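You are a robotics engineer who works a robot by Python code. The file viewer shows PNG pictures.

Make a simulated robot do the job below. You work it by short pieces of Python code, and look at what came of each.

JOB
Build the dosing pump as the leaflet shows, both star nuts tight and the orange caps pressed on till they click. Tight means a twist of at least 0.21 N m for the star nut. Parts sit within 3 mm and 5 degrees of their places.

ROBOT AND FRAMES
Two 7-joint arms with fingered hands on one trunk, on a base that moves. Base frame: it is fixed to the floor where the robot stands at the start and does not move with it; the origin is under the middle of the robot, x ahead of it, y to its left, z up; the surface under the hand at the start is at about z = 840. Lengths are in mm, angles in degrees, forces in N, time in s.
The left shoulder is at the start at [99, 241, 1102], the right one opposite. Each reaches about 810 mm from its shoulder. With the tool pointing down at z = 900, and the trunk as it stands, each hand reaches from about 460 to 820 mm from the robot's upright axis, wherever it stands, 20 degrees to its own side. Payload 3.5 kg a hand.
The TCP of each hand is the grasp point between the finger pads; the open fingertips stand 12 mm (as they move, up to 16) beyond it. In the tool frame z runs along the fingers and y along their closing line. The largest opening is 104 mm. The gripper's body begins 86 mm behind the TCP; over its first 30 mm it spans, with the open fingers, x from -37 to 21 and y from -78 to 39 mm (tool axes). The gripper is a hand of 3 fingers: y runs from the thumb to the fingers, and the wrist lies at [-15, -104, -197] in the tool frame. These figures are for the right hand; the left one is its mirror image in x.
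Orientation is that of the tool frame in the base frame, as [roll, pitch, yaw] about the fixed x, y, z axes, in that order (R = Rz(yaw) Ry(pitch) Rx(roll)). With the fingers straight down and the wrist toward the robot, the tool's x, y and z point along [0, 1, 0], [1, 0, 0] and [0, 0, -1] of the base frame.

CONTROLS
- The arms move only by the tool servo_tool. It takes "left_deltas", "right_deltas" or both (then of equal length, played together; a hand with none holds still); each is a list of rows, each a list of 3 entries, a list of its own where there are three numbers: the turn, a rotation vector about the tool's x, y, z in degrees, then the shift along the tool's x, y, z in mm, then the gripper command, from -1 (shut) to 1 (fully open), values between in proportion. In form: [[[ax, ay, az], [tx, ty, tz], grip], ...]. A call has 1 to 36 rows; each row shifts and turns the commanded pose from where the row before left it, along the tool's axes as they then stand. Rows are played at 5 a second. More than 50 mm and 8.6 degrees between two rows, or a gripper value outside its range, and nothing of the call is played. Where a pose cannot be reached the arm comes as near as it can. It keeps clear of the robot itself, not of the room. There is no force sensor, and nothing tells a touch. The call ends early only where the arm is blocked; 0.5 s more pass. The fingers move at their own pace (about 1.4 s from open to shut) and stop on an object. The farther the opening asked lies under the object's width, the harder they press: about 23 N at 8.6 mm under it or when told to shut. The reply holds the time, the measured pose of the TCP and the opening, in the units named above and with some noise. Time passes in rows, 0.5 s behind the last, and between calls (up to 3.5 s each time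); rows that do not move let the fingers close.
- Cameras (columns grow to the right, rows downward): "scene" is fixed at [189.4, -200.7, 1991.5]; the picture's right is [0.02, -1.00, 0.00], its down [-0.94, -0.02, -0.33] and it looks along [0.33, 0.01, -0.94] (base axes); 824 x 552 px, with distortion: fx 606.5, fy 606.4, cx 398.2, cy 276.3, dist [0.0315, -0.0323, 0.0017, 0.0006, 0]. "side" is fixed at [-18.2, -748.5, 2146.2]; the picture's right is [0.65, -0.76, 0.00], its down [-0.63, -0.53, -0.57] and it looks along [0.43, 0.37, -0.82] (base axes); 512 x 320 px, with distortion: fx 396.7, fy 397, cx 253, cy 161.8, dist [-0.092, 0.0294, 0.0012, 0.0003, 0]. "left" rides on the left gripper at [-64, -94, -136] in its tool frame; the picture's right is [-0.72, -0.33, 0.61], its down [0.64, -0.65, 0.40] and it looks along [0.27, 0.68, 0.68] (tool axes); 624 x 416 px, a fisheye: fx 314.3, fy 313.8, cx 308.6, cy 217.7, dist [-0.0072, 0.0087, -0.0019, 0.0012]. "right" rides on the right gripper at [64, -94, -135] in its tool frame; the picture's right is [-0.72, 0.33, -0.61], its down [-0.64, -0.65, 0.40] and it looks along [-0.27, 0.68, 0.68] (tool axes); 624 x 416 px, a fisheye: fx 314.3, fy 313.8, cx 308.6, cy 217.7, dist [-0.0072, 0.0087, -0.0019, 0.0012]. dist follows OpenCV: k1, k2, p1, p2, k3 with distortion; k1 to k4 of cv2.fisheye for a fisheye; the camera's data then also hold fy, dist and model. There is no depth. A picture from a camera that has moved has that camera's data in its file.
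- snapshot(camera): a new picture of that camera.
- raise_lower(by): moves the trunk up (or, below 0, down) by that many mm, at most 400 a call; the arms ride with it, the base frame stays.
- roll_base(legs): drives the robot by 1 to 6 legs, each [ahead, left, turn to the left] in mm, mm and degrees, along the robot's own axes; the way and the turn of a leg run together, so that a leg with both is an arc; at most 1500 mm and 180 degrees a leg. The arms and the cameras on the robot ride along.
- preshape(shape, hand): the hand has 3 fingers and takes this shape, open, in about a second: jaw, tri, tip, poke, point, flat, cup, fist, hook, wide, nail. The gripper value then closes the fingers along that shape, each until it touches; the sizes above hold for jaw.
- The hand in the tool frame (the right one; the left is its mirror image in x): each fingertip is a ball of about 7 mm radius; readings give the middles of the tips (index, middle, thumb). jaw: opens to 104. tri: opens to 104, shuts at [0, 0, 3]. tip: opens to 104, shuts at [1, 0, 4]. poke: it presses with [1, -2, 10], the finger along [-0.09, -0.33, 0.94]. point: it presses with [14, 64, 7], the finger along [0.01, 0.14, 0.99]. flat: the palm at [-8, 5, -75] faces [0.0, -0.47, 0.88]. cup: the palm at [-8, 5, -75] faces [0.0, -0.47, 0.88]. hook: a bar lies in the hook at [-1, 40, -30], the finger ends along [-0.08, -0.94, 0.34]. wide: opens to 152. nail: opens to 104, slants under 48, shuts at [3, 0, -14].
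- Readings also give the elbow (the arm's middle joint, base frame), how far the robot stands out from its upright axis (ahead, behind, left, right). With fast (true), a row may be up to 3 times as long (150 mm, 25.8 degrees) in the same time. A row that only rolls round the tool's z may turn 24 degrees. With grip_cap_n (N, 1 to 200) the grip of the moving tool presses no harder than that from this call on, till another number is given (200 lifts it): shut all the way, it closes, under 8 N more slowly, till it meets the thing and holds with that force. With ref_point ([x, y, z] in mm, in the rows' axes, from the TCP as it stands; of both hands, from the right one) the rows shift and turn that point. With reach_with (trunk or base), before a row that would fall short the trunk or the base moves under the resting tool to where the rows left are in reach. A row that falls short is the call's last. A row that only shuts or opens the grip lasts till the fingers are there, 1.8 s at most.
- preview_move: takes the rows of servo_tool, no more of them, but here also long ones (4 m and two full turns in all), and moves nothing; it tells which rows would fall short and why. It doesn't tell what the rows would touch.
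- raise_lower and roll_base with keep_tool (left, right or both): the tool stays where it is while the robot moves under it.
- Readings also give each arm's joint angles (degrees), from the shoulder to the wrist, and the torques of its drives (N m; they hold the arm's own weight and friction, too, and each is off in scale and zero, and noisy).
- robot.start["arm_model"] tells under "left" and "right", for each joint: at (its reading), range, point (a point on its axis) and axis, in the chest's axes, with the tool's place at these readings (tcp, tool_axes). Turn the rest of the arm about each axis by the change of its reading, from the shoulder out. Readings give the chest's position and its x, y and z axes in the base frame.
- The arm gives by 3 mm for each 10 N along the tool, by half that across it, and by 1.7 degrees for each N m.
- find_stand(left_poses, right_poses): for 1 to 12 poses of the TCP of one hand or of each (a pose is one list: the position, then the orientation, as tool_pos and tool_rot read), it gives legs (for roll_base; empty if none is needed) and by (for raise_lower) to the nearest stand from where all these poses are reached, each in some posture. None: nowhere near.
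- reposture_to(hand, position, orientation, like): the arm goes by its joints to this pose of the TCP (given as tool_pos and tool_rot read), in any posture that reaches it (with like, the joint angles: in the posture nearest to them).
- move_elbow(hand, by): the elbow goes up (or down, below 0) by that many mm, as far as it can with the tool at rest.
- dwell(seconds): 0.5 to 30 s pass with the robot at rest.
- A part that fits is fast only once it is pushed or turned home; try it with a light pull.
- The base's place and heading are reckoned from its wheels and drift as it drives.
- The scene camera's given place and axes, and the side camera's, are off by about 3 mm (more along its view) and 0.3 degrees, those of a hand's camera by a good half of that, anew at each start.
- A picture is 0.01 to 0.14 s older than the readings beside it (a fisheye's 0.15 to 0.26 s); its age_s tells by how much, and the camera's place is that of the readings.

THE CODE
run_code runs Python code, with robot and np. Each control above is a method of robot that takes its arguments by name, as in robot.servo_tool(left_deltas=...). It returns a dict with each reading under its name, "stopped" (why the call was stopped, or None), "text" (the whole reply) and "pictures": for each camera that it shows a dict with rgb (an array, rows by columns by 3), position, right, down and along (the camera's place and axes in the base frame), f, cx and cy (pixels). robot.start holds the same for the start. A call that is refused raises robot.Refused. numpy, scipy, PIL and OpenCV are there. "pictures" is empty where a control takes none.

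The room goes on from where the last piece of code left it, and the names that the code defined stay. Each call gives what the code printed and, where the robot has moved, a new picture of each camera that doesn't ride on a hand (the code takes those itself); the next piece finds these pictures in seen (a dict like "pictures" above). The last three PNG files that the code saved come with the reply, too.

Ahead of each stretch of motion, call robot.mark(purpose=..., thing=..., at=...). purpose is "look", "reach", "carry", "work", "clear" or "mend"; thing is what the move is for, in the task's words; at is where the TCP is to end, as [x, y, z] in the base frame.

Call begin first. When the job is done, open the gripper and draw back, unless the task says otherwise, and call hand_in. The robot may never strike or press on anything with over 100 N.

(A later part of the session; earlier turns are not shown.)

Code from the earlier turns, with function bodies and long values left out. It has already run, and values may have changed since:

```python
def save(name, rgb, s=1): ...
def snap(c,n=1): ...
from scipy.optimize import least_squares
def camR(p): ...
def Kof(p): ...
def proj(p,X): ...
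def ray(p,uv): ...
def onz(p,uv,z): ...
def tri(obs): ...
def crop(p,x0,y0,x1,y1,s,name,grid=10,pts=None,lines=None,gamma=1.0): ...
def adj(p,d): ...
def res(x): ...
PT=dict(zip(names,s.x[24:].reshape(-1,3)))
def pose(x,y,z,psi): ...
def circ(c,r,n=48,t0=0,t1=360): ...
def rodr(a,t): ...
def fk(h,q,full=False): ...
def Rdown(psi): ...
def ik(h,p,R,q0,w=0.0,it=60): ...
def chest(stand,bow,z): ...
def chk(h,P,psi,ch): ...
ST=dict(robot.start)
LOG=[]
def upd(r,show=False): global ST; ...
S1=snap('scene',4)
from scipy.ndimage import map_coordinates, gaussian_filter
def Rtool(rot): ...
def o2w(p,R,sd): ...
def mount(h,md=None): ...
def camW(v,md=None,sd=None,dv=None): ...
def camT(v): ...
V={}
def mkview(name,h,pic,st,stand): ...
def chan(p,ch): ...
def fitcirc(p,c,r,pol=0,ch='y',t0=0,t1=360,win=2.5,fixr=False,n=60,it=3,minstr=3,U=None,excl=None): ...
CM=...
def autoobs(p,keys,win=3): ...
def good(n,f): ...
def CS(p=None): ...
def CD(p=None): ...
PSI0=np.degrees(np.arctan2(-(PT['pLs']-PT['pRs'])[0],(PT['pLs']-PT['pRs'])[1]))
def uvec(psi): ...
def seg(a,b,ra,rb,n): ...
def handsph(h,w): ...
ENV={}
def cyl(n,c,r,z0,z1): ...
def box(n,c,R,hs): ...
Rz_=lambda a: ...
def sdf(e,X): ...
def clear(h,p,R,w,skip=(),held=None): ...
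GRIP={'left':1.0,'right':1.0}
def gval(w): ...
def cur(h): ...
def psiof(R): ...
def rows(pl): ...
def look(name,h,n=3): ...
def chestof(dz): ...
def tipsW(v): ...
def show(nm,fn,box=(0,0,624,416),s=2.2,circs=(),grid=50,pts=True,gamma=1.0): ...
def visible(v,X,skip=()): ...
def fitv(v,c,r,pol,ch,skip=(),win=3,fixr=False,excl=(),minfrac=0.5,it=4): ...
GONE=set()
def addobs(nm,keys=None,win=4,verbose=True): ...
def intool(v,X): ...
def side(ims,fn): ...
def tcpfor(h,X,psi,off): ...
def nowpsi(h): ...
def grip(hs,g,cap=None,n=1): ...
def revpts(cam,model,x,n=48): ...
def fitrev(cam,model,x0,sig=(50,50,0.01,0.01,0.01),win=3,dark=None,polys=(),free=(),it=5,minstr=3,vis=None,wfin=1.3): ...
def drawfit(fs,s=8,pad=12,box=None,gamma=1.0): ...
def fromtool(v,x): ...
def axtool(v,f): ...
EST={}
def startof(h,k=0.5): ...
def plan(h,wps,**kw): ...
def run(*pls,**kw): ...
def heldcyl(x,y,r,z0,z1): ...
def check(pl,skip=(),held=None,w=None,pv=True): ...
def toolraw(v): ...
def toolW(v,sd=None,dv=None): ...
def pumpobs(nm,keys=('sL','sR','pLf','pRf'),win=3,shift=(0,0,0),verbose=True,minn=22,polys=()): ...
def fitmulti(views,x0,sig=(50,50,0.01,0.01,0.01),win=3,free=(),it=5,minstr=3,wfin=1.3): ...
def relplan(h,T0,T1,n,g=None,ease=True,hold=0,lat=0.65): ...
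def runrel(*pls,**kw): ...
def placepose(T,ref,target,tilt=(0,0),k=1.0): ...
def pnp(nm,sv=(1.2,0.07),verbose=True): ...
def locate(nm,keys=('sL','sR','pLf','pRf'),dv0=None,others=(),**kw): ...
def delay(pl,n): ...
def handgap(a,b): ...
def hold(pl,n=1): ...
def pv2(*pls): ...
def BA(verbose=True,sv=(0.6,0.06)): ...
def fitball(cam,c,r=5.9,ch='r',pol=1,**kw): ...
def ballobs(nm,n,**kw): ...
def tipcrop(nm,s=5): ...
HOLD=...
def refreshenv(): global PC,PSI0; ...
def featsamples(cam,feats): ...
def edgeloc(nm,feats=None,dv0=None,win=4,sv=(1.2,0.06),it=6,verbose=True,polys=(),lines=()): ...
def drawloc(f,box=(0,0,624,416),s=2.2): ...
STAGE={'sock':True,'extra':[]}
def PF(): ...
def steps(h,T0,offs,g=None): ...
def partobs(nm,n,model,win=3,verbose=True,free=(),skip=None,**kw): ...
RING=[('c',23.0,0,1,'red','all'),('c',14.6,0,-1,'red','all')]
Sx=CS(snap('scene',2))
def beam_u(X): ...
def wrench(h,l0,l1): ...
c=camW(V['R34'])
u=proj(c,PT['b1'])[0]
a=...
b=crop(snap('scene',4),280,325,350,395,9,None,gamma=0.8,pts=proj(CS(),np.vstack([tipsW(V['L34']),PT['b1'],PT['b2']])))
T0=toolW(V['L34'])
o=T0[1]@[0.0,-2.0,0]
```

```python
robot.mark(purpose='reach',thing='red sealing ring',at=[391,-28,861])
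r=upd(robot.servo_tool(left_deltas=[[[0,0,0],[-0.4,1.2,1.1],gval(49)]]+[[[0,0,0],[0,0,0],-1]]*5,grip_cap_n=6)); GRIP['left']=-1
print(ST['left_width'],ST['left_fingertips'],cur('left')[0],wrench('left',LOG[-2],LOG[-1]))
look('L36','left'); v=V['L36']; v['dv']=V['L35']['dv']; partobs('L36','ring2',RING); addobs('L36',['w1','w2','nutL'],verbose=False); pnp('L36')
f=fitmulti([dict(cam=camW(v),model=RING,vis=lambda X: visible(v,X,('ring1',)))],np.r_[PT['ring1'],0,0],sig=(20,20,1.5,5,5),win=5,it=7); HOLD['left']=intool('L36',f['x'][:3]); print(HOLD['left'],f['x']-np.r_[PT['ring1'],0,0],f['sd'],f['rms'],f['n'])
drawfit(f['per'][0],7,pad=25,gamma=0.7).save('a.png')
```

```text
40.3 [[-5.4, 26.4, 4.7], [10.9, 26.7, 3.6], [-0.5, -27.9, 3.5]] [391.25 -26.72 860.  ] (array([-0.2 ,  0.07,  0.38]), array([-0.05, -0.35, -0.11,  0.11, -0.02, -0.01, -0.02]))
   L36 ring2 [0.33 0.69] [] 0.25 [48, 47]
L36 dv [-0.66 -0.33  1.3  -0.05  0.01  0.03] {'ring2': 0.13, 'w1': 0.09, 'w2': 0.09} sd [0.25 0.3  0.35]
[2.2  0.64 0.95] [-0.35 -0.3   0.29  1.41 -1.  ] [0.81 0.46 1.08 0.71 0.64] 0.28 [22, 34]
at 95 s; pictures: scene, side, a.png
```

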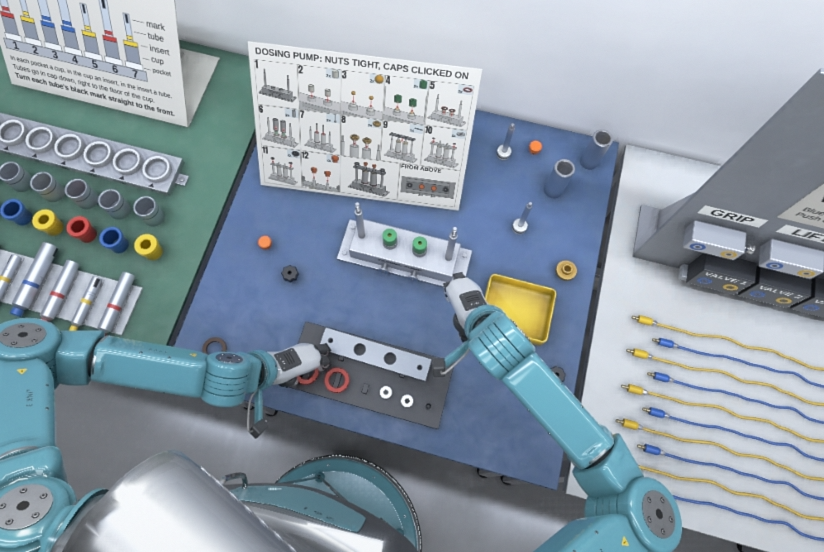

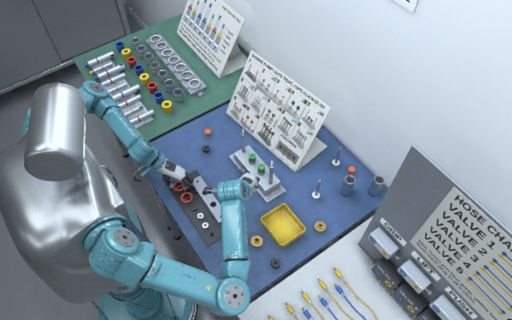

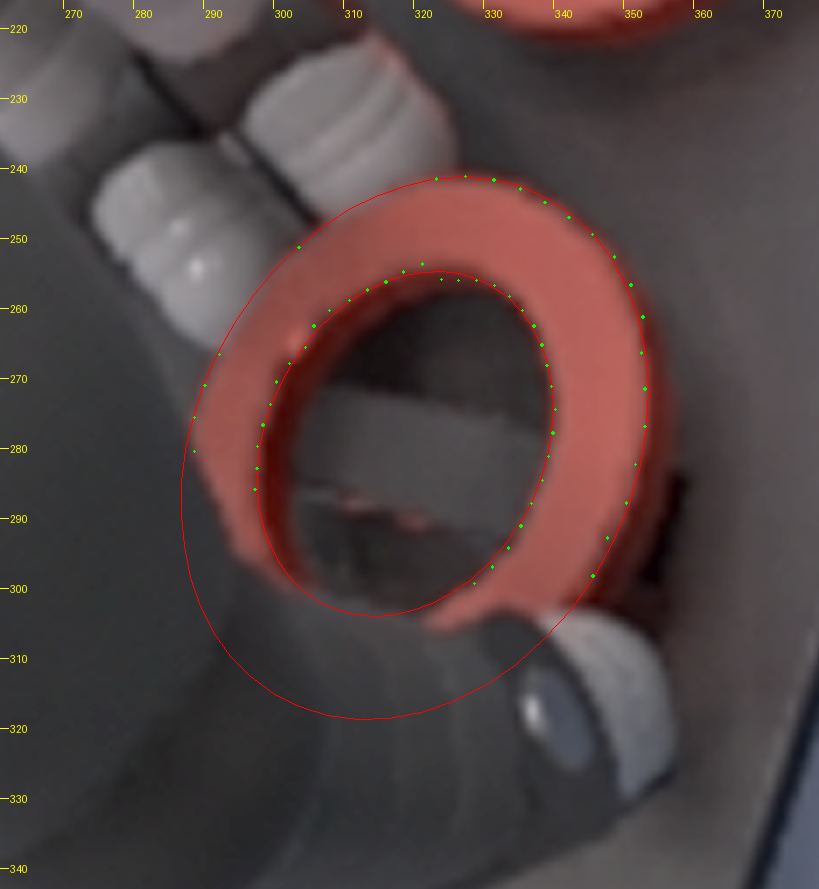

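```python
def onx(nm,uv,x):
    c=camT(V[nm]); d=ray(c,uv)[0]; return (c['position']+d*(x-c['position'][0])/d[0]).round(1)
for nm,w,pts in (('L34',54,[(301.5,206),(274,180),(340,326)]),('L3',42,[(304.5,210.5),(277,182.5),(339.5,321)]),('L6b',13,[(313.5,227),(284,197),(332,295)]),('L0',104,[(290,193),(270,180),(354,347)])):
    print(nm,w,V[nm]['tips'][0],'DIP',onx(nm,pts[0],-13.5),'PIP',onx(nm,pts[1],-15.5),'thumb IP',onx(nm,pts[2],-9))
c=camW(V['R34'])
for a,b in (((301.5,206),(9,141.5)),((274,180),(6,125))):
    X,e=tri([(camW(V['L34']),a),(c,b)]); print(intool('L34',X),e)
for b in ((27,130),(30.5,113)):
    p,R=toolW(V['L34']); o=R.T@(c['position']-p); d=R.T@ray(c,b)[0]; print([ (o+d*(x-o[0])/d[0]).round(1) for x in (3,19)],o)
crop(V['L31']['pic'],20,0,200,140,7,'a.png',gamma=0.7)
```

```text
L34 54 [-5.5 33.6  4.4] DIP [-13.5  41.5 -11.4] PIP [-15.5  45.8 -36.3] thumb IP [ -9.  -41.9 -21.8]
L3 42 [-5.9 28.2  3.8] DIP [-13.5  37.9 -10.3] PIP [-15.5  45.3 -34. ] thumb IP [ -9.  -39.  -20.2]
L6b 13 [-6.3 12.4  4.6] DIP [-13.5  23.8  -9.3] PIP [-15.5  32.1 -33.3] thumb IP [ -9.  -23.3 -15.7]
L0 104 [-5.7 58.1  2.5] DIP [-13.5  49.  -18.8] PIP [-15.5  41.9 -41. ] thumb IP [ -9.  -52.1 -18. ]
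[-13.76  41.69 -11.01] [ 0.62 -0.23  0.5  -0.79]
[-16.32  44.03 -37.44] [ 0.43 -0.15  0.32 -0.55]
[array([  3. ,  50.9, -11.9]), array([19. , 37.1, 14.5])] [-147.37  180.63 -259.9 ]
[array([  3. ,  56.9, -38. ]), array([ 19. ,  43.7, -14.4])] [-147.37  180.63 -259.9 ]
at 95 s; pictures: a.png
```

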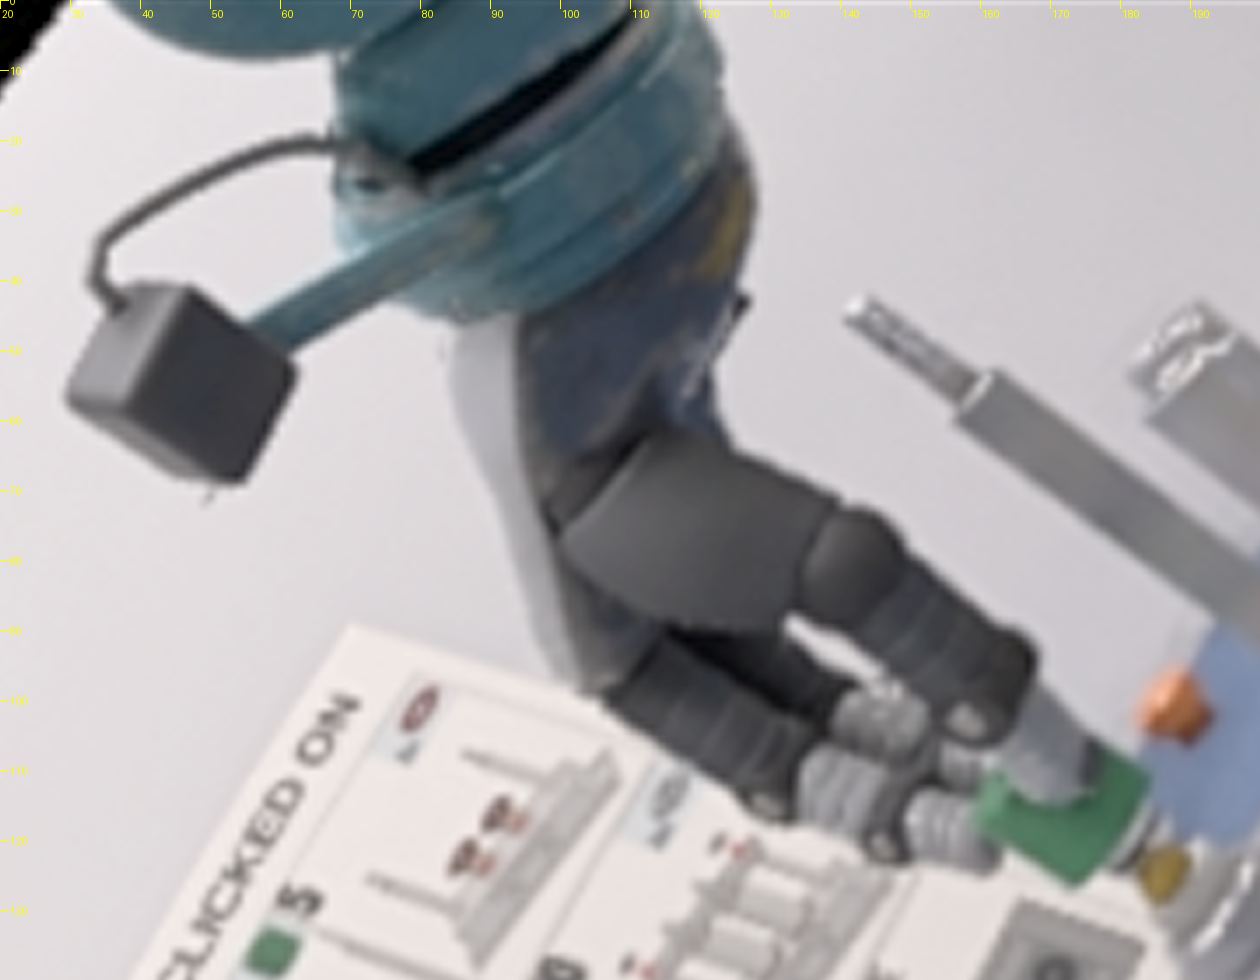

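```python
SHAPE={'left':'jaw','right':'jaw'}
def handsph(h,w):
    S=[]; k=w/104; ty=w/2+7; I=lambda a: np.interp(w,[0,42,54,104],a)
    a=(6,ty,4); b=(6,ty+I([11.5,10,8,0]),-10.5); c=(6.5,ty+I([20,17,12,-4]),-35); d=(8,24,-80)
    S+=[seg(a,b,7.2,8,3),seg(b,c,8,9.5,3),seg(c,d,9.5,12,4)]
    a=(-11,ty,4); b=(-11.5,ty+I([18,18,17.6,7]),-11); c=(-13,ty+I([28,26,24,4]),-38); d=(-16,26,-83)
    S+=[seg(a,b,7.2,8,3),seg(b,c,8,9.5,3),seg(c,d,9.5,12,4)]
    ip=(0,-w/2-8-I([9,9,7,0]),-19); mc=(0,-33-20*k,-55)
    S+=[seg((0,-w/2-8,3),ip,8,10,3),seg(ip,mc,10,13,3),seg(mc,(-3,-40,-100),14,24,4)]
    S+=[seg((-8,12,-105),(-12,-50,-135),28,32,4),seg((-15,-70,-152),(-15,-104,-197),47,52,3),seg((68,-103,-144),(68,-103,-144),25,25,1),seg((60,-100,-155),(10,-85,-170),12,12,4)]
    S=np.vstack(S)
    if h=='left': S[:,0]*=-1
    return S
ENV.pop('ring1'); GONE|={'ring1','b1','b2','b3','b4'}
box('bridge',((PT['b1']+PT['b4'])/2*[1,1,0]+[0,0,860]),Rz_(-15.5),(21.3,101,6))
for k_,vv in (('rib1',45),('rib2',-38)): box(k_,np.r_[(PT['b1']+PT['b4'])[:2]/2+uvec(75.5)[:2]*vv,850],Rz_(-14.5),(30,5,4))
box('rrib1',np.r_[PT['ring1'][:2],851],Rz_(-14.5),(23,4.5,4.6))
EST['left']=(cur('left')[0],Rdown(-55.9))
p0=cur('left')[0]; psi=-20; xy=tcpfor('left',PT['sL'],psi,(-HOLD['left'][0],HOLD['left'][1]))
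pl=plan('left',[(p0[0]-1,p0[1]+1.5,890,-55.9),(540,-150,975,-30),(605,-172,978,-22),(*xy,962,psi),(*xy,945,psi)],slow=(12,10))
cl=check(pl,held=heldcyl(2.2,0.6,23,1,5),w=41,skip=('table','bridge','ring2','rrib1','rib1'),pv=False)
a=PT['ring2']
for psi2 in (50,60,70,76,86): print(psi2,clear('right',np.r_[tcpfor('right',a,psi2,(-2.5,0.3)),861],Rdown(psi2),53,('ring2','table'))[:3])
psi2=74; xy2=tcpfor('right',a,psi2,(-2.5,0.3))
pr=delay(plan('right',[(410,-190,960,55),(*xy2,915,psi2),(*xy2,892,psi2)],g=gval(53),slow=(10,10)),12)
cr=check(pr,skip=('table',),pv=False); print(handgap(pl,pr)); pv2(pl,pr)
```

```text
left 15 rows; clearance [(11.8, 'sLseat', 15.0, 0), (25.1, 'pLst', 15.0, 31), (26.7, 'sRseat', 15.0, 50), (28.1, 'pLs', 13.0, 42)] 
50 [(8.7, 'bridge', 12), (12.5, 'rrib1', 1), (26.8, 'rib1', 10)]
60 [(10.7, 'rrib1', 12), (16.1, 'bridge', 12), (31.9, 'rib1', 10)]
70 [(9.4, 'rrib1', 12), (24.5, 'bridge', 12), (36.8, 'rib1', 10)]
76 [(8.5, 'rrib1', 11), (29.6, 'bridge', 11), (34.6, 'rib1', 20)]
86 [(7.8, 'rrib1', 11), (29.3, 'rib1', 20), (30.7, 'bridge', 21)]
right 27 rows; clearance [(22.9, 'ring2', 27.0, 0), (32.0, 'rrib1', 27.0, 0), (35.0, 'bridge', 27.0, 10), (68.6, 'w1', 23.7, 20)] 
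27.6
['every row is in reach']
at 95 s; pictures: scene, side
```

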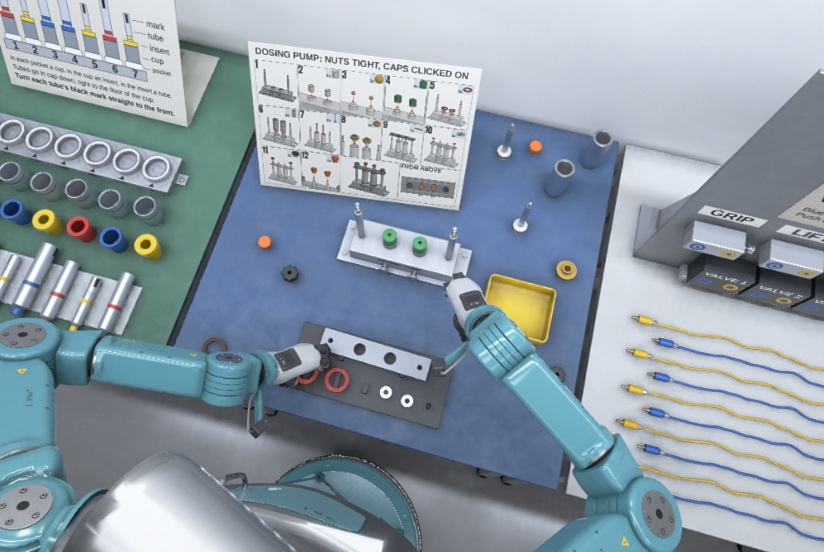

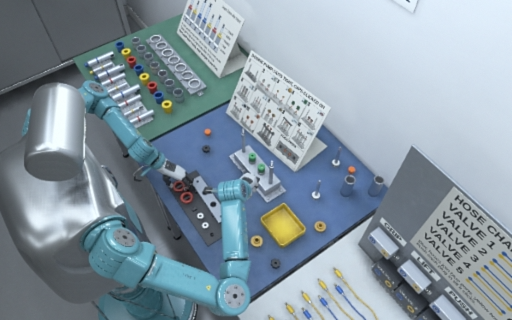

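```python
def still(h): return dict(h=h,start=cur(h),poses=[cur(h)],gs=np.array([GRIP[h]]))
gap=handgap(pl,still('right')); print(gap)
if gap>25 and pv2(pl):
    robot.mark(purpose='carry',thing='red sealing ring',at=[xy[0],xy[1],903])
    run(hold(pl,2)); look('L37','left'); look('R37','right'); edgeloc('L37'); edgeloc('R37'); addobs('R37',['w1','w2','nutL','gl1'],verbose=False); partobs('R37','ring2',RING) if proj(camW(V['R37']),PT['ring2'])[0][0]>5 else None; pumpobs('R37',('pLf','pRf'),verbose=False); pnp('R37')
    vl,vr=V['L37'],V['R37']
    RINGS=[('c',23.0,0,1,'red','far'),('c',22.9,-4.2,1,'red','near'),('c',14.6,0,-1,'red','near'),('c',14.7,-4.2,-1,'red','far')]
    f=fitmulti([dict(cam=camW(vl),model=RINGS,vis=lambda X: visible(vl,X,('sLseat','sL'))),dict(cam=camW(vr),model=RINGS)],np.r_[fromtool('L37',HOLD['left']),0,0],sig=(20,20,1,6,6),win=4,it=7)
    bot=f['x'][:3]-4.2*f['axis']; print(intool('L37',f['x'][:3]),axtool('L37',f),f['sd'],f['rms'],f['n'],'bottom-socket',bot-PT['sL'])
    side([drawfit(f['per'][0],7,pad=25),drawfit(f['per'][1],9,pad=15)],'a.png')
```

```text
48.7
['every row is in reach']
left at [ 641.61 -180.57  944.2 ] err [-0.33 -0.7  -0.8 ] rot [-180.0, 0.0, 69.8] w 39.9 t 98.4
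L37 dv [-0.21  0.02  1.67 -0.01  0.01 -0.02] sd [0.17 0.15 0.36] rms 0.15 [0, 0, 24, 24, 0, 82, 22, 23]
R37 dv [ 0.36  0.09  0.06  0.01 -0.   -0.01] sd [0.44 0.25 0.44] rms 0.2 [24, 24, 7, 6, 91, 2, 24, 24]
R37 dv [-0.27 -0.01  0.49  0.03  0.01 -0.03] {'w1': 0.03, 'w2': 0.02, 'nutL': 0.1, 'pLf': 0.1} sd [0.24 0.17 0.38]
[2.35 0.21 0.86] [-1.08 -0.32] [0.19 0.08 0.2  0.43 0.31] 0.24 [9, 14, 19, 16, 17, 14, 18, 18] bottom-socket [-1.17 -0.75 36.85]
at 98 s; pictures: scene, side, a.png
```

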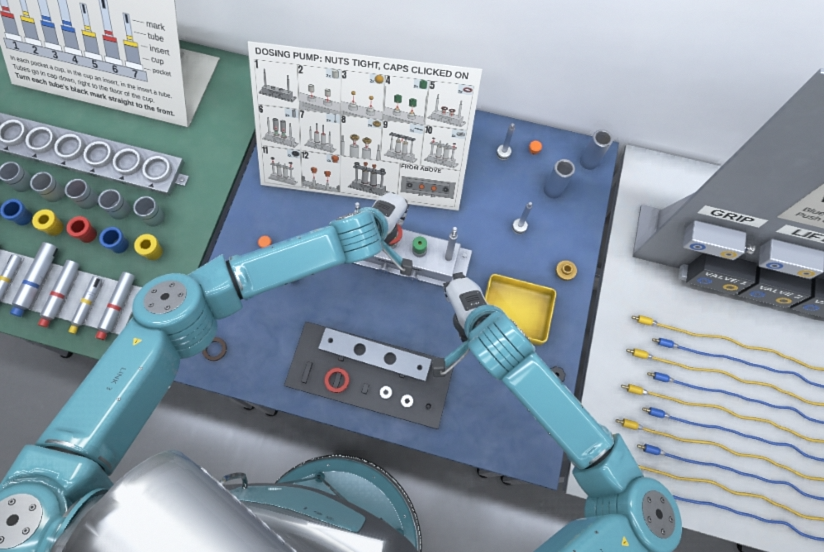

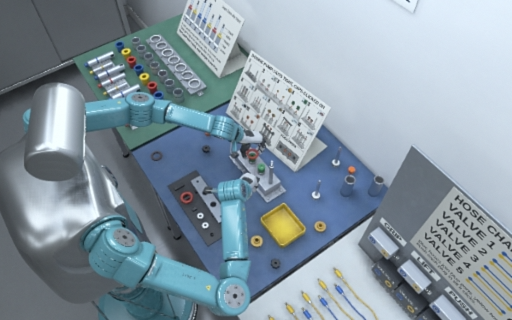

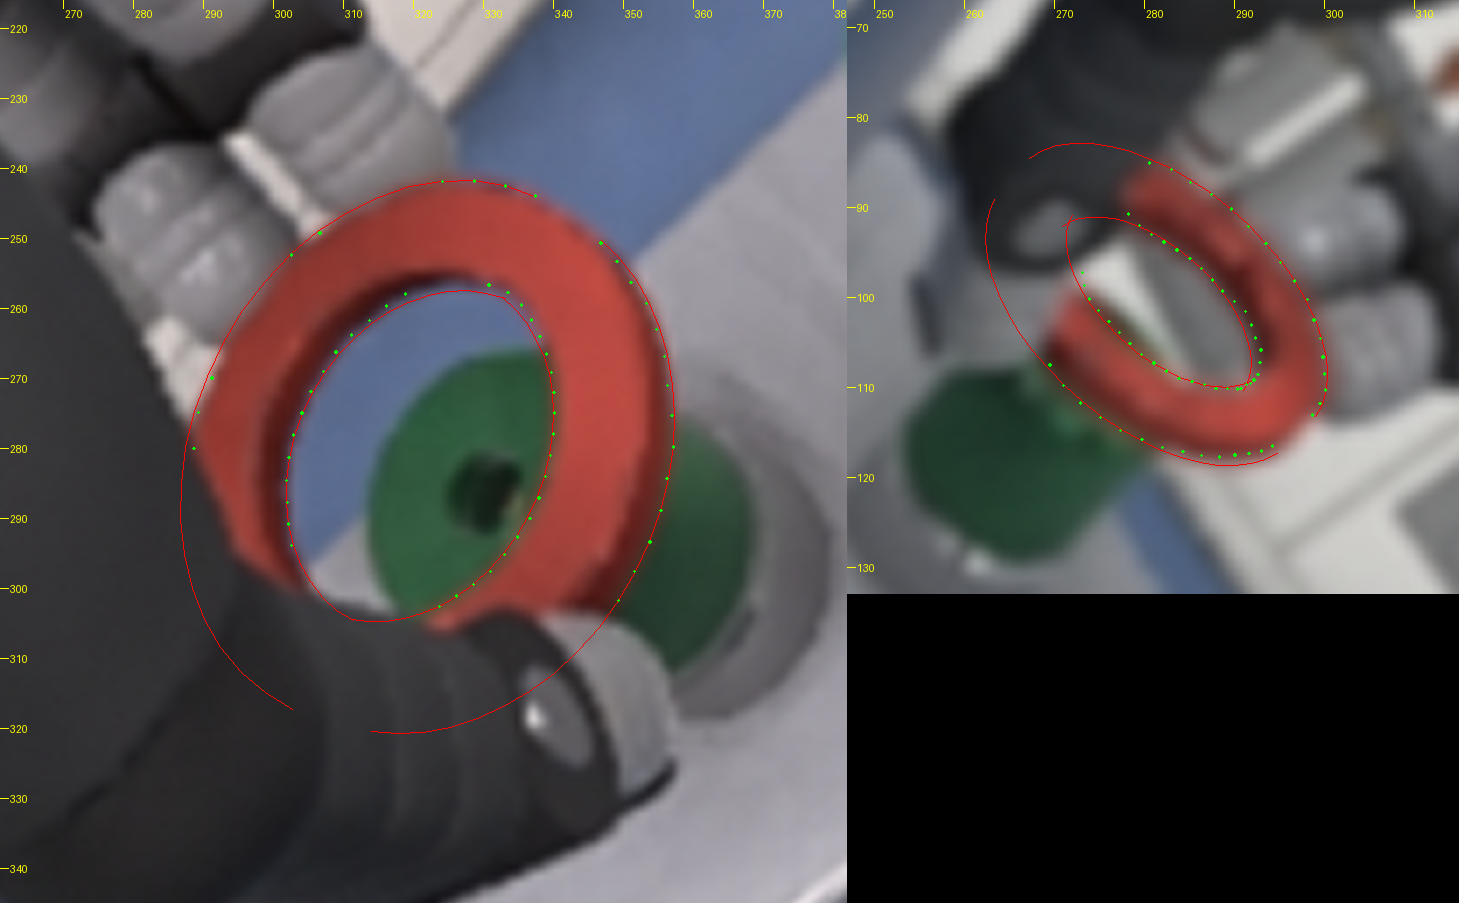

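```python
T0=toolW(vl); d=PT['sL']+[0.5,0.3,4.5]-bot; H=intool('L37',f['x'][:3])
runrel(steps('left',T0,[(d[0],d[1],-3),(d[0],d[1],-9),(d[0],d[1],-16),(d[0],d[1],-24),(d[0],d[1],d[2]+2),d,d,d]))
print(wrench('left',LOG[-2],LOG[-1])[0])
look('L38','left'); look('R38','right'); V['R38']['dv']=V['R37']['dv']; edgeloc('L38',dv0=vl['dv'],polys=[[(285,240),(360,240),(362,325),(285,325)]]); vl,vr=V['L38'],V['R38']
f=fitmulti([dict(cam=camW(vl),model=RINGS,vis=lambda X: visible(vl,X,('sLseat','sL'))),dict(cam=camW(vr),model=RINGS[1:3])],np.r_[fromtool('L38',H),0,0],sig=(20,20,1,6,6),win=3,it=7)
bot=f['x'][:3]-4.2*f['axis']; print(intool('L38',f['x'][:3]),axtool('L38',f),f['sd'],f['rms'],f['n'],'bottom-socket',bot-PT['sL'])
side([drawfit(f['per'][0],7,pad=25),drawfit(f['per'][1],9,pad=20)],'a.png')
```

```text
left at [ 641.51 -179.97  913.7 ] moved [ -0.1   0.6 -30.5] asked [  1.67   1.05 -32.35] rot [180.0, 0.1, 69.7] w 39.9 t 100.1
[-0.04  0.23  0.66]
L38 dv [ 0.44 -1.    0.11 -0.01  0.02 -0.02] sd [0.24 0.23 0.5 ] rms 0.2 [0, 0, 24, 24, 0, 71, 0, 23]
[ 2.02 -1.01 -1.42] [-3.68 -0.78] [0.22 0.08 0.33 0.81 0.63] 0.18 [6, 13, 17, 3, 14, 18] bottom-socket [-1.32  0.16  6.46]
at 100 s; pictures: scene, side, a.png
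```

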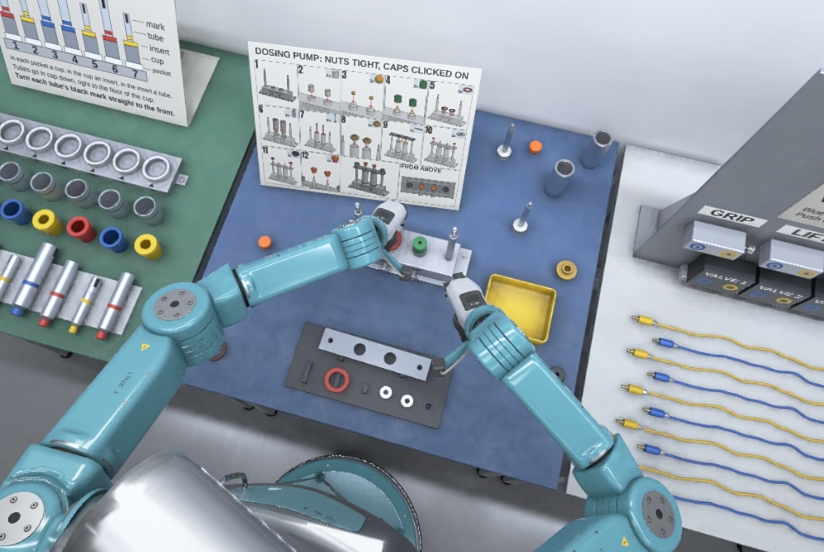

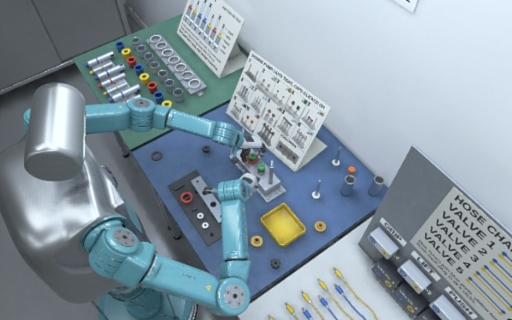

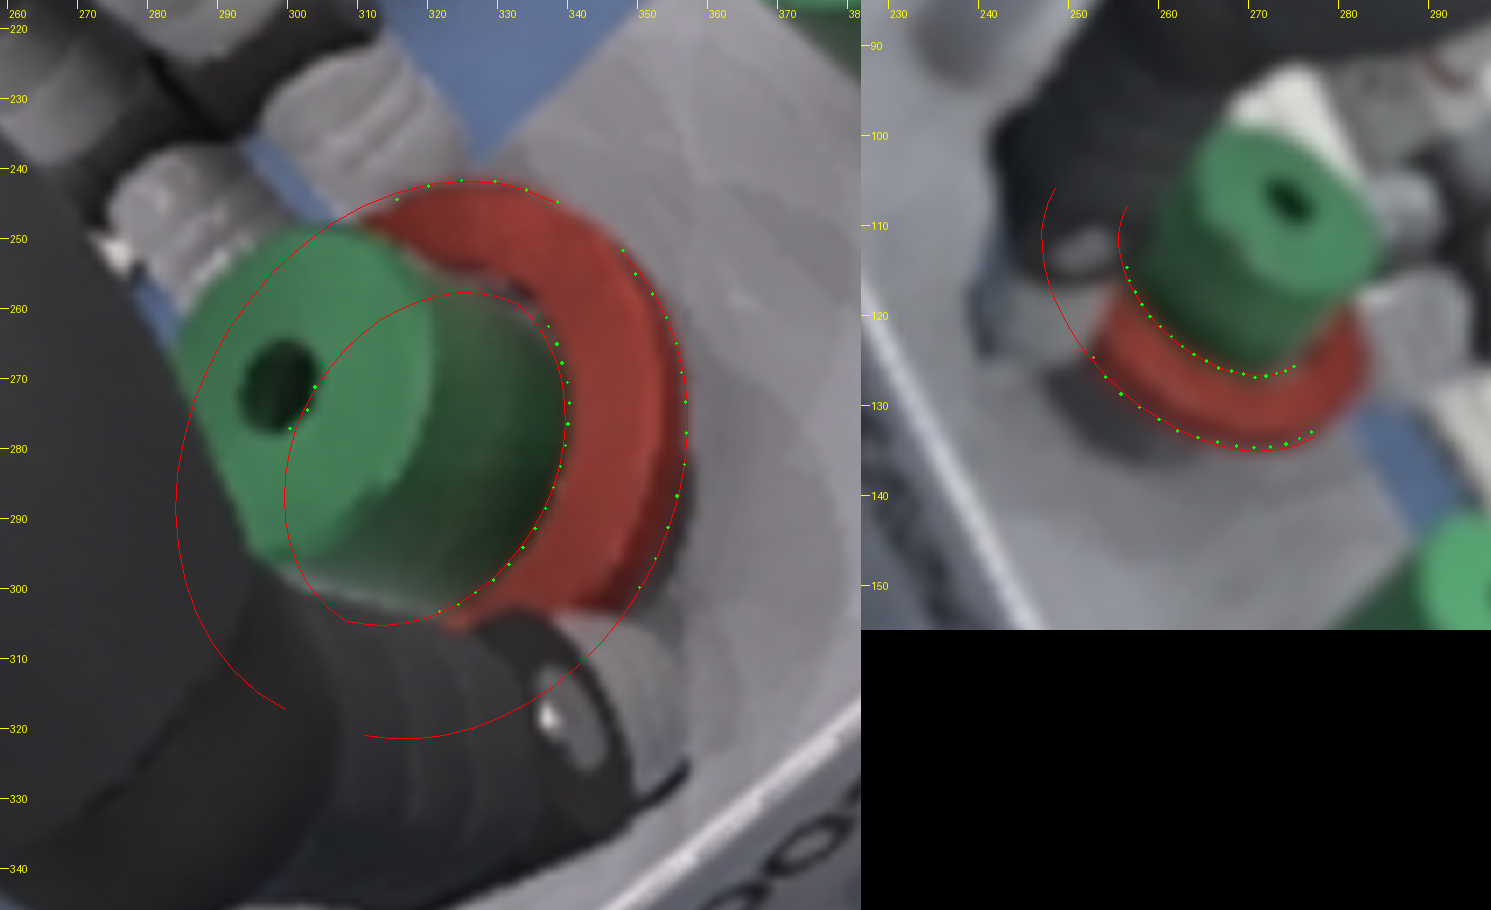

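```python
def pframe(): return (PT['pLf']+PT['pRf'])/2, uvec(PSI0), uvec(PSI0+90)
LN={'bfront':dict(ax='v',off=-34.3,z=-0.5,rg=[(-98,98)],sg=-1,pol=1),'bback':dict(ax='v',off=34.3,z=-0.5,rg=[(-98,98)],sg=1,pol=1),
    'pfront':dict(ax='v',off=-44.7,z=-44,rg=[(-126,-52),(-8,8),(52,126)],sg=-1,pol=1),'pleft':dict(ax='u',off=130,z=-44,rg=[(-40,40)],sg=1,pol=1),'pright':dict(ax='u',off=-130,z=-44,rg=[(-40,40)],sg=-1,pol=1)}
def linesample(L,off=None,z=None,wt=0.3):
    O,U,Vv=pframe(); a,b=(Vv,U) if L['ax']=='v' else (U,Vv); t=np.concatenate([np.arange(r0,r1,3.) for r0,r1 in L['rg']])
    X=O+t[:,None]*a+(L['off'] if off is None else off)*b+[0,0,L['z'] if z is None else z]
    return (X,np.tile(a,(len(t),1)),np.tile(b*L['sg'],(len(t),1)),L['pol'],'y',(),wt)
def blockvis(cam,X):
    o=cam['position']; tt=np.linspace(0.5,0.985,80); Q=(o+tt[:,None,None]*(X-o)[None]).reshape(-1,3)
    O,U,Vv=pframe(); e=('b',O-[0,0,22],np.c_[U,Vv,[0,0,1]],np.array([34,103,21.5])); return sdf(e,Q).reshape(len(tt),-1).min(0)>0.5
def measure(cam,S,w_,ok):
    X,T_,e,pol,ch=S[:5]; I=chan(cam,ch); u=proj(cam,X); tg=proj(cam,X+0.05*T_)-u; tg/=np.linalg.norm(tg,axis=1,keepdims=True)
    nr=np.stack([tg[:,1],-tg[:,0]],1); nr*=np.sign(((proj(cam,X+0.05*e)-u)*nr).sum(1))[:,None]
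    s=np.arange(-w_-1,w_+1.01,0.05); Q=u[:,None]+s[None,:,None]*nr[:,None]
    g=-gaussian_filter(map_coordinates(I,[Q[...,1],Q[...,0]],order=3,mode='nearest'),(0,8),order=(0,1),mode='nearest')*20*pol; g=g[:,20:-20]; ss=s[20:-20]; j=g.argmax(1)
    k=ok&(j>0)&(j<len(ss)-1)&(g.max(1)>6)&(u.min(1)>3)&(u[:,0]<620)&(u[:,1]<412); return k,u+ss[j][:,None]*nr,nr
good_=['R6b','R17','R22','R31','L10','L27','L28','R13','R27','L6b','R3','L2','R10']
for n,L in LN.items():
    for w_ in (3,1.5):
        D=[]
        for nm in good_:
            cam=camW(V[nm]); S=linesample(L); ok=visible(V[nm],S[0])
            if n[0]=='p': ok&=blockvis(cam,S[0])
            k,m,nr=measure(cam,S,w_,ok)
            if k.sum()>4: D.append((nm,cam,k,m,nr))
        rf=lambda x,D=D: [((proj(cam,linesample(L,*x)[0])-m)*nr).sum(1)[k] for nm,cam,k,m,nr in D]
        so=least_squares(lambda x: np.concatenate(rf(x)),[L['off'],L['z']],loss='cauchy',f_scale=0.3); L['off'],L['z']=so.x
    print(n,so.x,{d[0]:(round(float(np.median(r)),2),len(r)) for d,r in zip(D,rf(so.x))})
```

```text
bfront [-34.39  -3.04] {'R6b': (-0.25, 66), 'R17': (-0.15, 66), 'R22': (-0.05, 53), 'R31': (-0.05, 66), 'L10': (-0.1, 66), 'L27': (-0.05, 66), 'L28': (-0.05, 66), 'R13': (0.06, 66), 'R27': (0.06, 66), 'L6b': (0.2, 66), 'R3': (0.23, 66), 'L2': (0.05, 66), 'R10': (0.08, 66)}
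bback [34.86 -0.84] {'R6b': (0.12, 35), 'R17': (0.06, 32), 'R22': (0.11, 16), 'R31': (0.07, 34), 'L10': (0.02, 33), 'L27': (0.12, 32), 'L28': (0.25, 31), 'R13': (-0.08, 31), 'R27': (-0.1, 34), 'L6b': (-0.06, 33), 'R3': (-0.71, 22), 'L2': (-0.19, 45), 'R10': (-0.13, 34)}
pfront [-44.64 -44.24] {'R6b': (-0.15, 52), 'R17': (-0.07, 52), 'R22': (0.05, 31), 'R31': (0.0, 51), 'L10': (0.1, 55), 'L27': (0.1, 52), 'L28': (0.23, 48), 'R13': (-0.15, 56), 'R27': (-0.15, 56), 'L6b': (0.15, 56), 'R3': (-0.2, 56), 'L2': (0.1, 56), 'R10': (-0.1, 56)}
pleft [129.72 -42.25] {'R6b': (0.05, 27), 'R17': (-0.05, 27), 'R22': (-0.04, 27), 'R31': (0.05, 27), 'L10': (0.39, 7), 'L27': (0.34, 5), 'R13': (-0.26, 9), 'R27': (-0.26, 9), 'L6b': (0.01, 27), 'L2': (-0.1, 27), 'R10': (-0.26, 9)}
pright [-129.85  -42.94] {'R6b': (0.01, 5), 'R17': (0.13, 6), 'L10': (-0.04, 27), 'L27': (0.01, 27), 'L28': (0.16, 27), 'R13': (-0.05, 27), 'R27': (-0.25, 27), 'L6b': (-0.15, 8), 'R3': (0.16, 27), 'L2': (-0.2, 27), 'R10': (-0.05, 13)}
at 100 s; pictures: none, as the robot has not moved
```

```python
def PL(nm):
    cam=camW(V[nm]); out=[]
    for n,L in LN.items():
        S=linesample(L)
        if n[0]=='p': k=blockvis(cam,S[0]); S=(S[0][k],S[1][k],S[2][k])+S[3:]
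        if len(S[0]): out.append(S)
    return out
_edgeloc=edgeloc
def ploc(nm,**kw): return _edgeloc(nm,lines=PL(nm),**kw)
ploc('L37'); fl=ploc('L38',polys=[[(285,240),(360,240),(362,325),(285,325)]]); ploc('R37'); V['R37']['dv']=np.array([-0.1,0,0.35,0.02,0,-0.02]); V['R38']['dv']=V['R37']['dv']
for a,b in (('L37','R37'),('L38','R38')):
    vl,vr=V[a],V[b]
    f=fitmulti([dict(cam=camW(vl),model=RINGS if a=='L37' else RINGS[:3],vis=lambda X: visible(vl,X,('sLseat','sL'))),dict(cam=camW(vr),model=RINGS[1:3])],np.r_[fromtool(a,H),0.3,0.8],sig=(20,20,1,1,1),win=3,it=7)
    bot=f['x'][:3]-4.2*f['axis']; print(intool(a,f['x'][:3]),axtool(a,f),f['sd'],f['rms'],f['n'],'bottom-socket',bot-PT['sL'])
drawloc(fl).save('a.png')
```

```text
L37 dv [-0.24  0.02  1.64 -0.01  0.02  0.  ] sd [0.12 0.11 0.25] rms 0.15 [0, 0, 24, 24, 0, 82, 22, 23, 65, 30, 54, 6, 27]
L38 dv [ 0.29 -0.85  0.42 -0.01  0.02 -0.02] sd [0.11 0.12 0.25] rms 0.1 [0, 0, 24, 24, 0, 77, 0, 23, 62, 24, 52, 5, 27]
R37 dv [ 0.12  0.06  0.1   0.   -0.   -0.02] sd [0.32 0.23 0.35] rms 0.15 [24, 24, 7, 6, 90, 2, 24, 24, 66, 30, 56, 10, 20]
[2.22 0.06 0.59] [-1.23 -0.28] [0.2  0.09 0.24 0.45 0.34] 0.24 [9, 14, 19, 16, 14, 18] bottom-socket [-1.39 -0.8  37.09]
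[ 2.09 -0.58 -0.25] [-0.97  0.4 ] [0.23 0.08 0.33 0.67 0.66] 0.2 [5, 14, 17, 14, 19] bottom-socket [-1.2   0.09  5.6 ]
at 100 s; pictures: a.png
```

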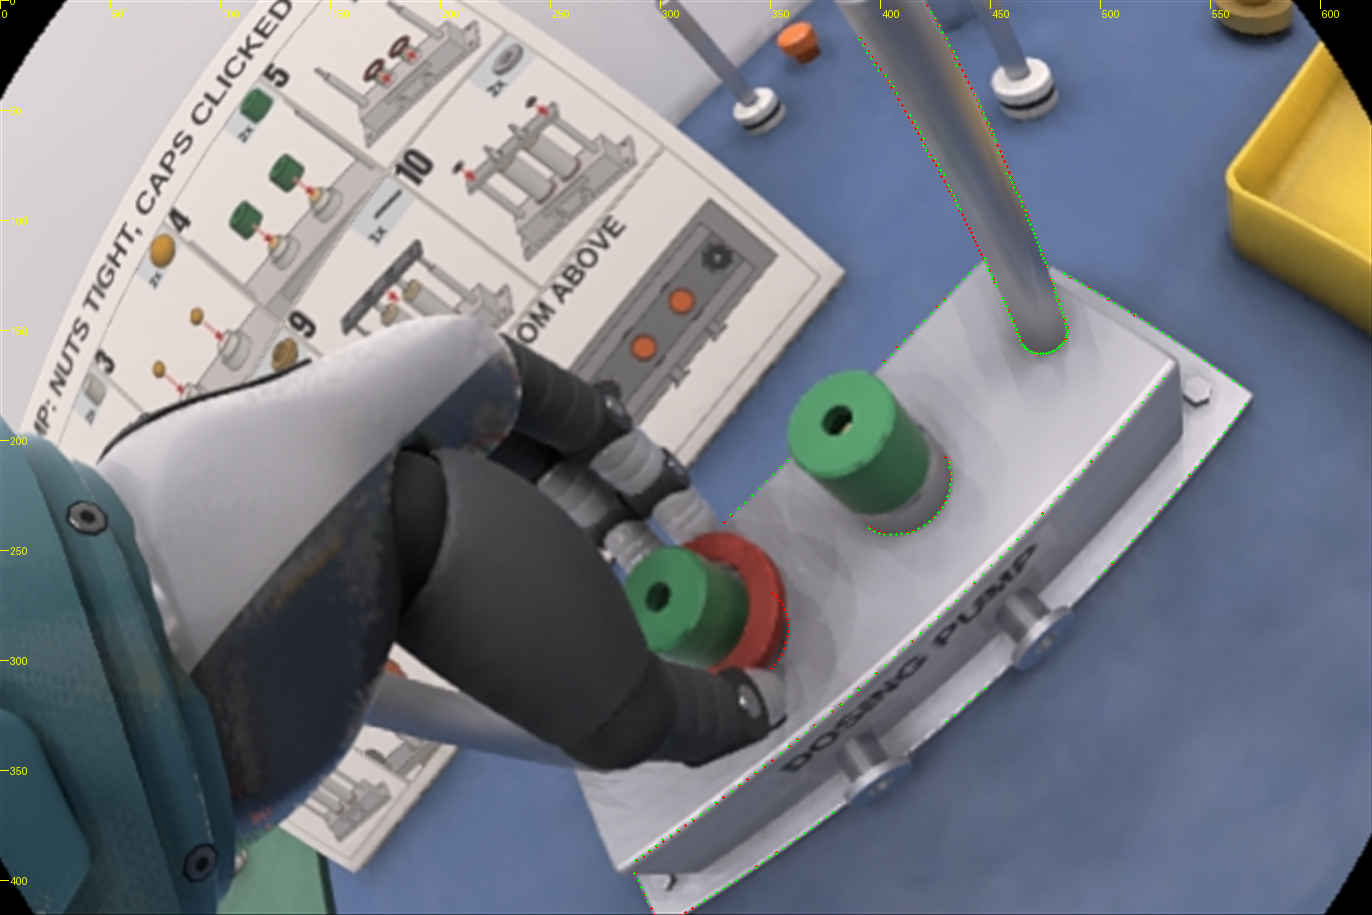

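```python
T0=toolW(V['L38']); d=np.array([1.0,-0.1,-10.5])
runrel(steps('left',T0,[(d[0],d[1],-1.5),(d[0],d[1],-5),(d[0],d[1],-8.5),d]))
print(wrench('left',LOG[-2],LOG[-1])[0])
robot.mark(purpose='clear',thing='red sealing ring',at=[560,30,1060])
grip(['left'],gval(54),n=2)
look('L39','left'); look('R39','right'); V['R39']['dv']=V['R37']['dv']; STAGE['sock']=False; ploc('L39'); vl,vr=V['L39'],V['R39']
f=fitmulti([dict(cam=camW(vl),model=RINGS[:3],vis=lambda X: visible(vl,X,('sL',))),dict(cam=camW(vr),model=RINGS[1:3])],np.r_[PT['sL']+[0,0,-8.2],0,0],sig=(2,2,3,4,4),win=4,it=7)
print(f['x'][:3]-PT['sL'],f['x'][3:],f['sd'],f['rms'],f['n'])
side([drawfit(f['per'][0],7,pad=25),drawfit(f['per'][1],9,pad=20)],'a.png')
```

```text
left at [ 644.21 -180.57  902.8 ] moved [  2.7  -0.6 -10.9] asked [  1.   -0.1 -10.5] rot [180.0, 0.2, 69.8] w 38.6 t 101.3
[-1.8   0.65  0.69]
left w 53.1 [[-5.7, 33.3, 4.2], [10.3, 33.8, 3.3], [-0.3, -34.9, 3.3]] [ 644.41 -180.37  902.7 ] [180.0, 0.1, 69.8] t 102.7
L39 dv [-0.3  -0.01  0.86 -0.   -0.01  0.01] sd [0.11 0.13 0.26] rms 0.15 [0, 0, 24, 24, 0, 66, 53, 22, 51, 4, 27]
[-0.6   0.4  -6.49] [-2.01  0.07] [0.3  0.09 0.45 0.94 0.66] 0.27 [6, 15, 13, 14, 20]
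at 103 s; pictures: scene, side, a.png
```

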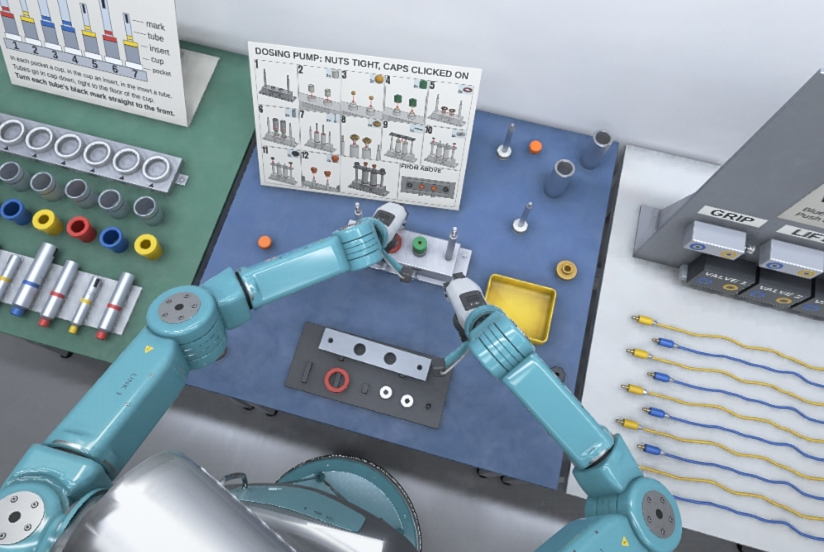

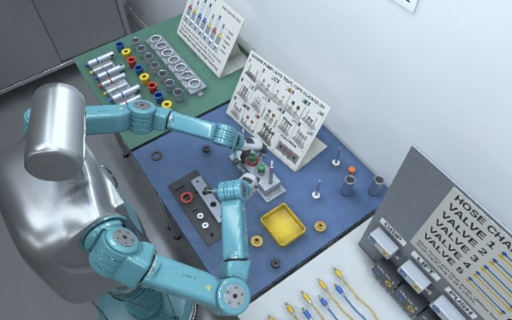

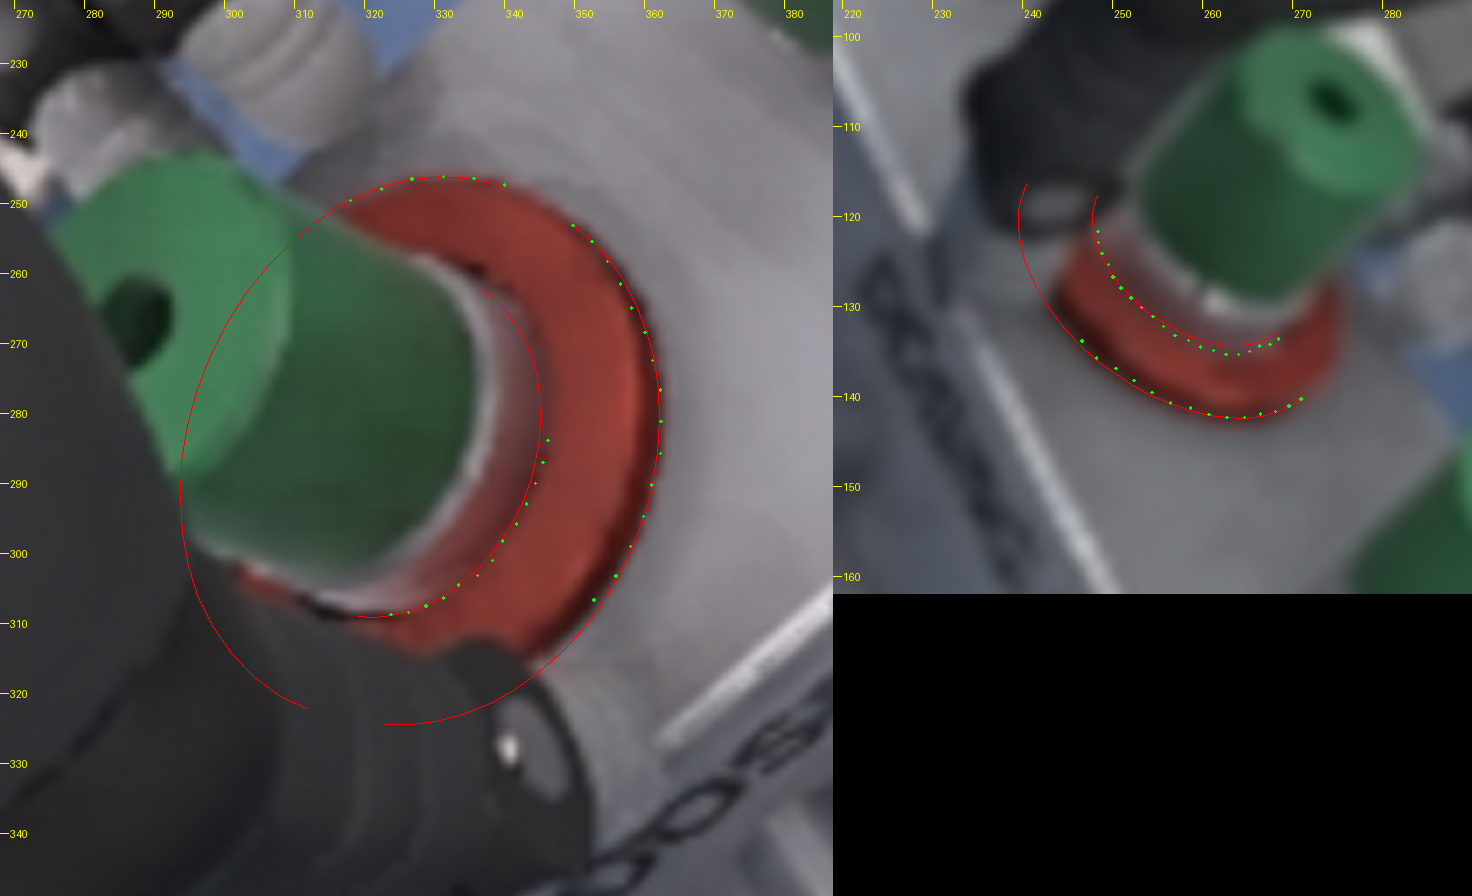

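```python
cyl('ringL',PT['sL'],23,891,896)
Sx=CS(); E=onz(Sx,[(164.5,373.7),(300,415.3),(460,463.5),(556,488.5)],841.7)
fitl=[]
I_=chan(S1,'r')
for u in range(180,545,20):
    v0=373.7+(u-164.5)*0.293; vv=np.arange(v0-9,v0+9,0.1); g=gaussian_filter(map_coordinates(I_,[vv,np.full_like(vv,u)],order=3),6,order=1); fitl.append((u,vv[g.argmax()]))
E=onz(Sx,fitl,841.7); k=np.polyfit(E[:,1],E[:,0],1); TY=-np.degrees(np.arctan(k[0])); UE=np.median(E@uvec(TY)); print('table yaw',TY,'edge u',UE,np.std(E@uvec(TY)))
def standof(U,Vv,th): p=U*uvec(TY)+Vv*uvec(TY+90); return (p[0],p[1],TY+th)
def chl(stand,l): return chest(stand,max(0,12.8-0.05*l),1105+l)
def best(h,Pp,psis,ch):
    r=[(chk(h,Pp,ps,ch),ps) for ps in psis]; r=[(a[0],a[1],ps) for a,ps in r if a]; return max(r) if r else None
def xyz(n,z): return (PT[n][0],PT[n][1],z)
TB=[('bar2',xyz('bar2',945),(-35,-20),(0,50)),('bar1',xyz('bar1',935),(-35,-14),(0,50)),('p1',xyz('p1d',950),(-14,0),(0,50)),('capR',xyz('capR',862),(-25,-10),(0,-50)),('p2',xyz('p2d',950),(-14,10),(0,50)),
 ('sRlo',xyz('sR',990),(-14,0),(0,50)),('sRhi',xyz('sR',1125),(-14,0),(0,50,100)),('sLhi',xyz('sL',1125),(-14,0),(0,50,100)),('gl2',xyz('gl2',860),(0,40),(150,250)),('bridge',(425,-154,862),(-15,),(150,250)),('bridgehi',(635,-207,1060),(-14.5,),(150,250)),('w2',xyz('w2',860),(60,76),(150,250)),('nutL',xyz('nutL',860),(30,50),(100,150)),('capL',xyz('capL',860),(30,50),(50,100))]
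for U,Vv,th in ((82,-185,45),(98,-150,37)):
    s_=standof(U,Vv,th); print((U,Vv,th),np.round(s_,1))
    for n,Pp,ps,ls in TB: print('   ',n,[(l,best('right',Pp,ps,chl(s_,l))) for l in ls])
```

```text
table yaw -14.425591768192177 edge u 307.1292100180524 0.22723949405453794
(82, -185, 45) [  33.3 -199.6   30.6]
    bar2 [(0, (39, 4, -20)), (50, (34, 4, -35))]
    bar1 [(0, (46, 6, -14)), (50, (51, 6, -14))]
    p1 [(0, (40, 6, 0)), (50, (47, 6, 0))]
    capR [(0, (46, 6, -25)), (-50, (44, 6, -10))]
    p2 [(0, (34, 4, 10)), (50, (36, 4, 10))]
    sRlo [(0, (17, 6, 0)), (50, (18, 4, 0))]
    sRhi [(0, (13, 6, 0)), (50, (17, 6, 0)), (100, (19, 6, 0))]
    sLhi [(0, (17, 6, 0)), (50, (21, 6, 0)), (100, (22, 6, 0))]
    gl2 [(150, (5, 4, 40)), (250, (26, 4, 40))]
    bridge [(150, (0, 6, -15)), (250, (15, 6, -15))]
    bridgehi [(150, (20, 6, -14.5)), (250, (21, 6, -14.5))]
    w2 [(150, (1, 4, 76)), (250, (25, 4, 76))]
    nutL [(100, (48, 2, 50)), (150, (44, 2, 50))]
    capL [(50, (38, 2, 50)), (100, (34, 2, 50))]
(98, -150, 37) [  57.5 -169.7   22.6]
    bar2 [(0, (39, 6, -35)), (50, (32, 4, -35))]
    bar1 [(0, (39, 6, -14)), (50, (46, 6, -14))]
    p1 [(0, (40, 6, 0)), (50, (47, 6, 0))]
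    capR [(0, (46, 6, -25)), (-50, (44, 6, -10))]
    p2 [(0, (34, 4, 10)), (50, (36, 4, 10))]
    sRlo [(0, (19, 4, -14)), (50, (20, 6, -14))]
    sRhi [(0, (17, 6, 0)), (50, (20, 6, 0)), (100, (22, 6, 0))]
    sLhi [(0, (20, 6, 0)), (50, (23, 6, 0)), (100, (24, 6, 0))]
    gl2 [(150, (6, 4, 40)), (250, (28, 4, 40))]
    bridge [(150, (12, 6, -15)), (250, (17, 6, -15))]
    bridgehi [(150, (21, 6, -14.5)), (250, (22, 6, -14.5))]
    w2 [(150, (1, 4, 76)), (250, (24, 4, 76))]
    nutL [(100, (42, 2, 50)), (150, (39, 2, 50))]
    capL [(50, (32, 2, 50)), (100, (28, 2, 50))]
at 103 s; pictures: none, as the robot has not moved
```

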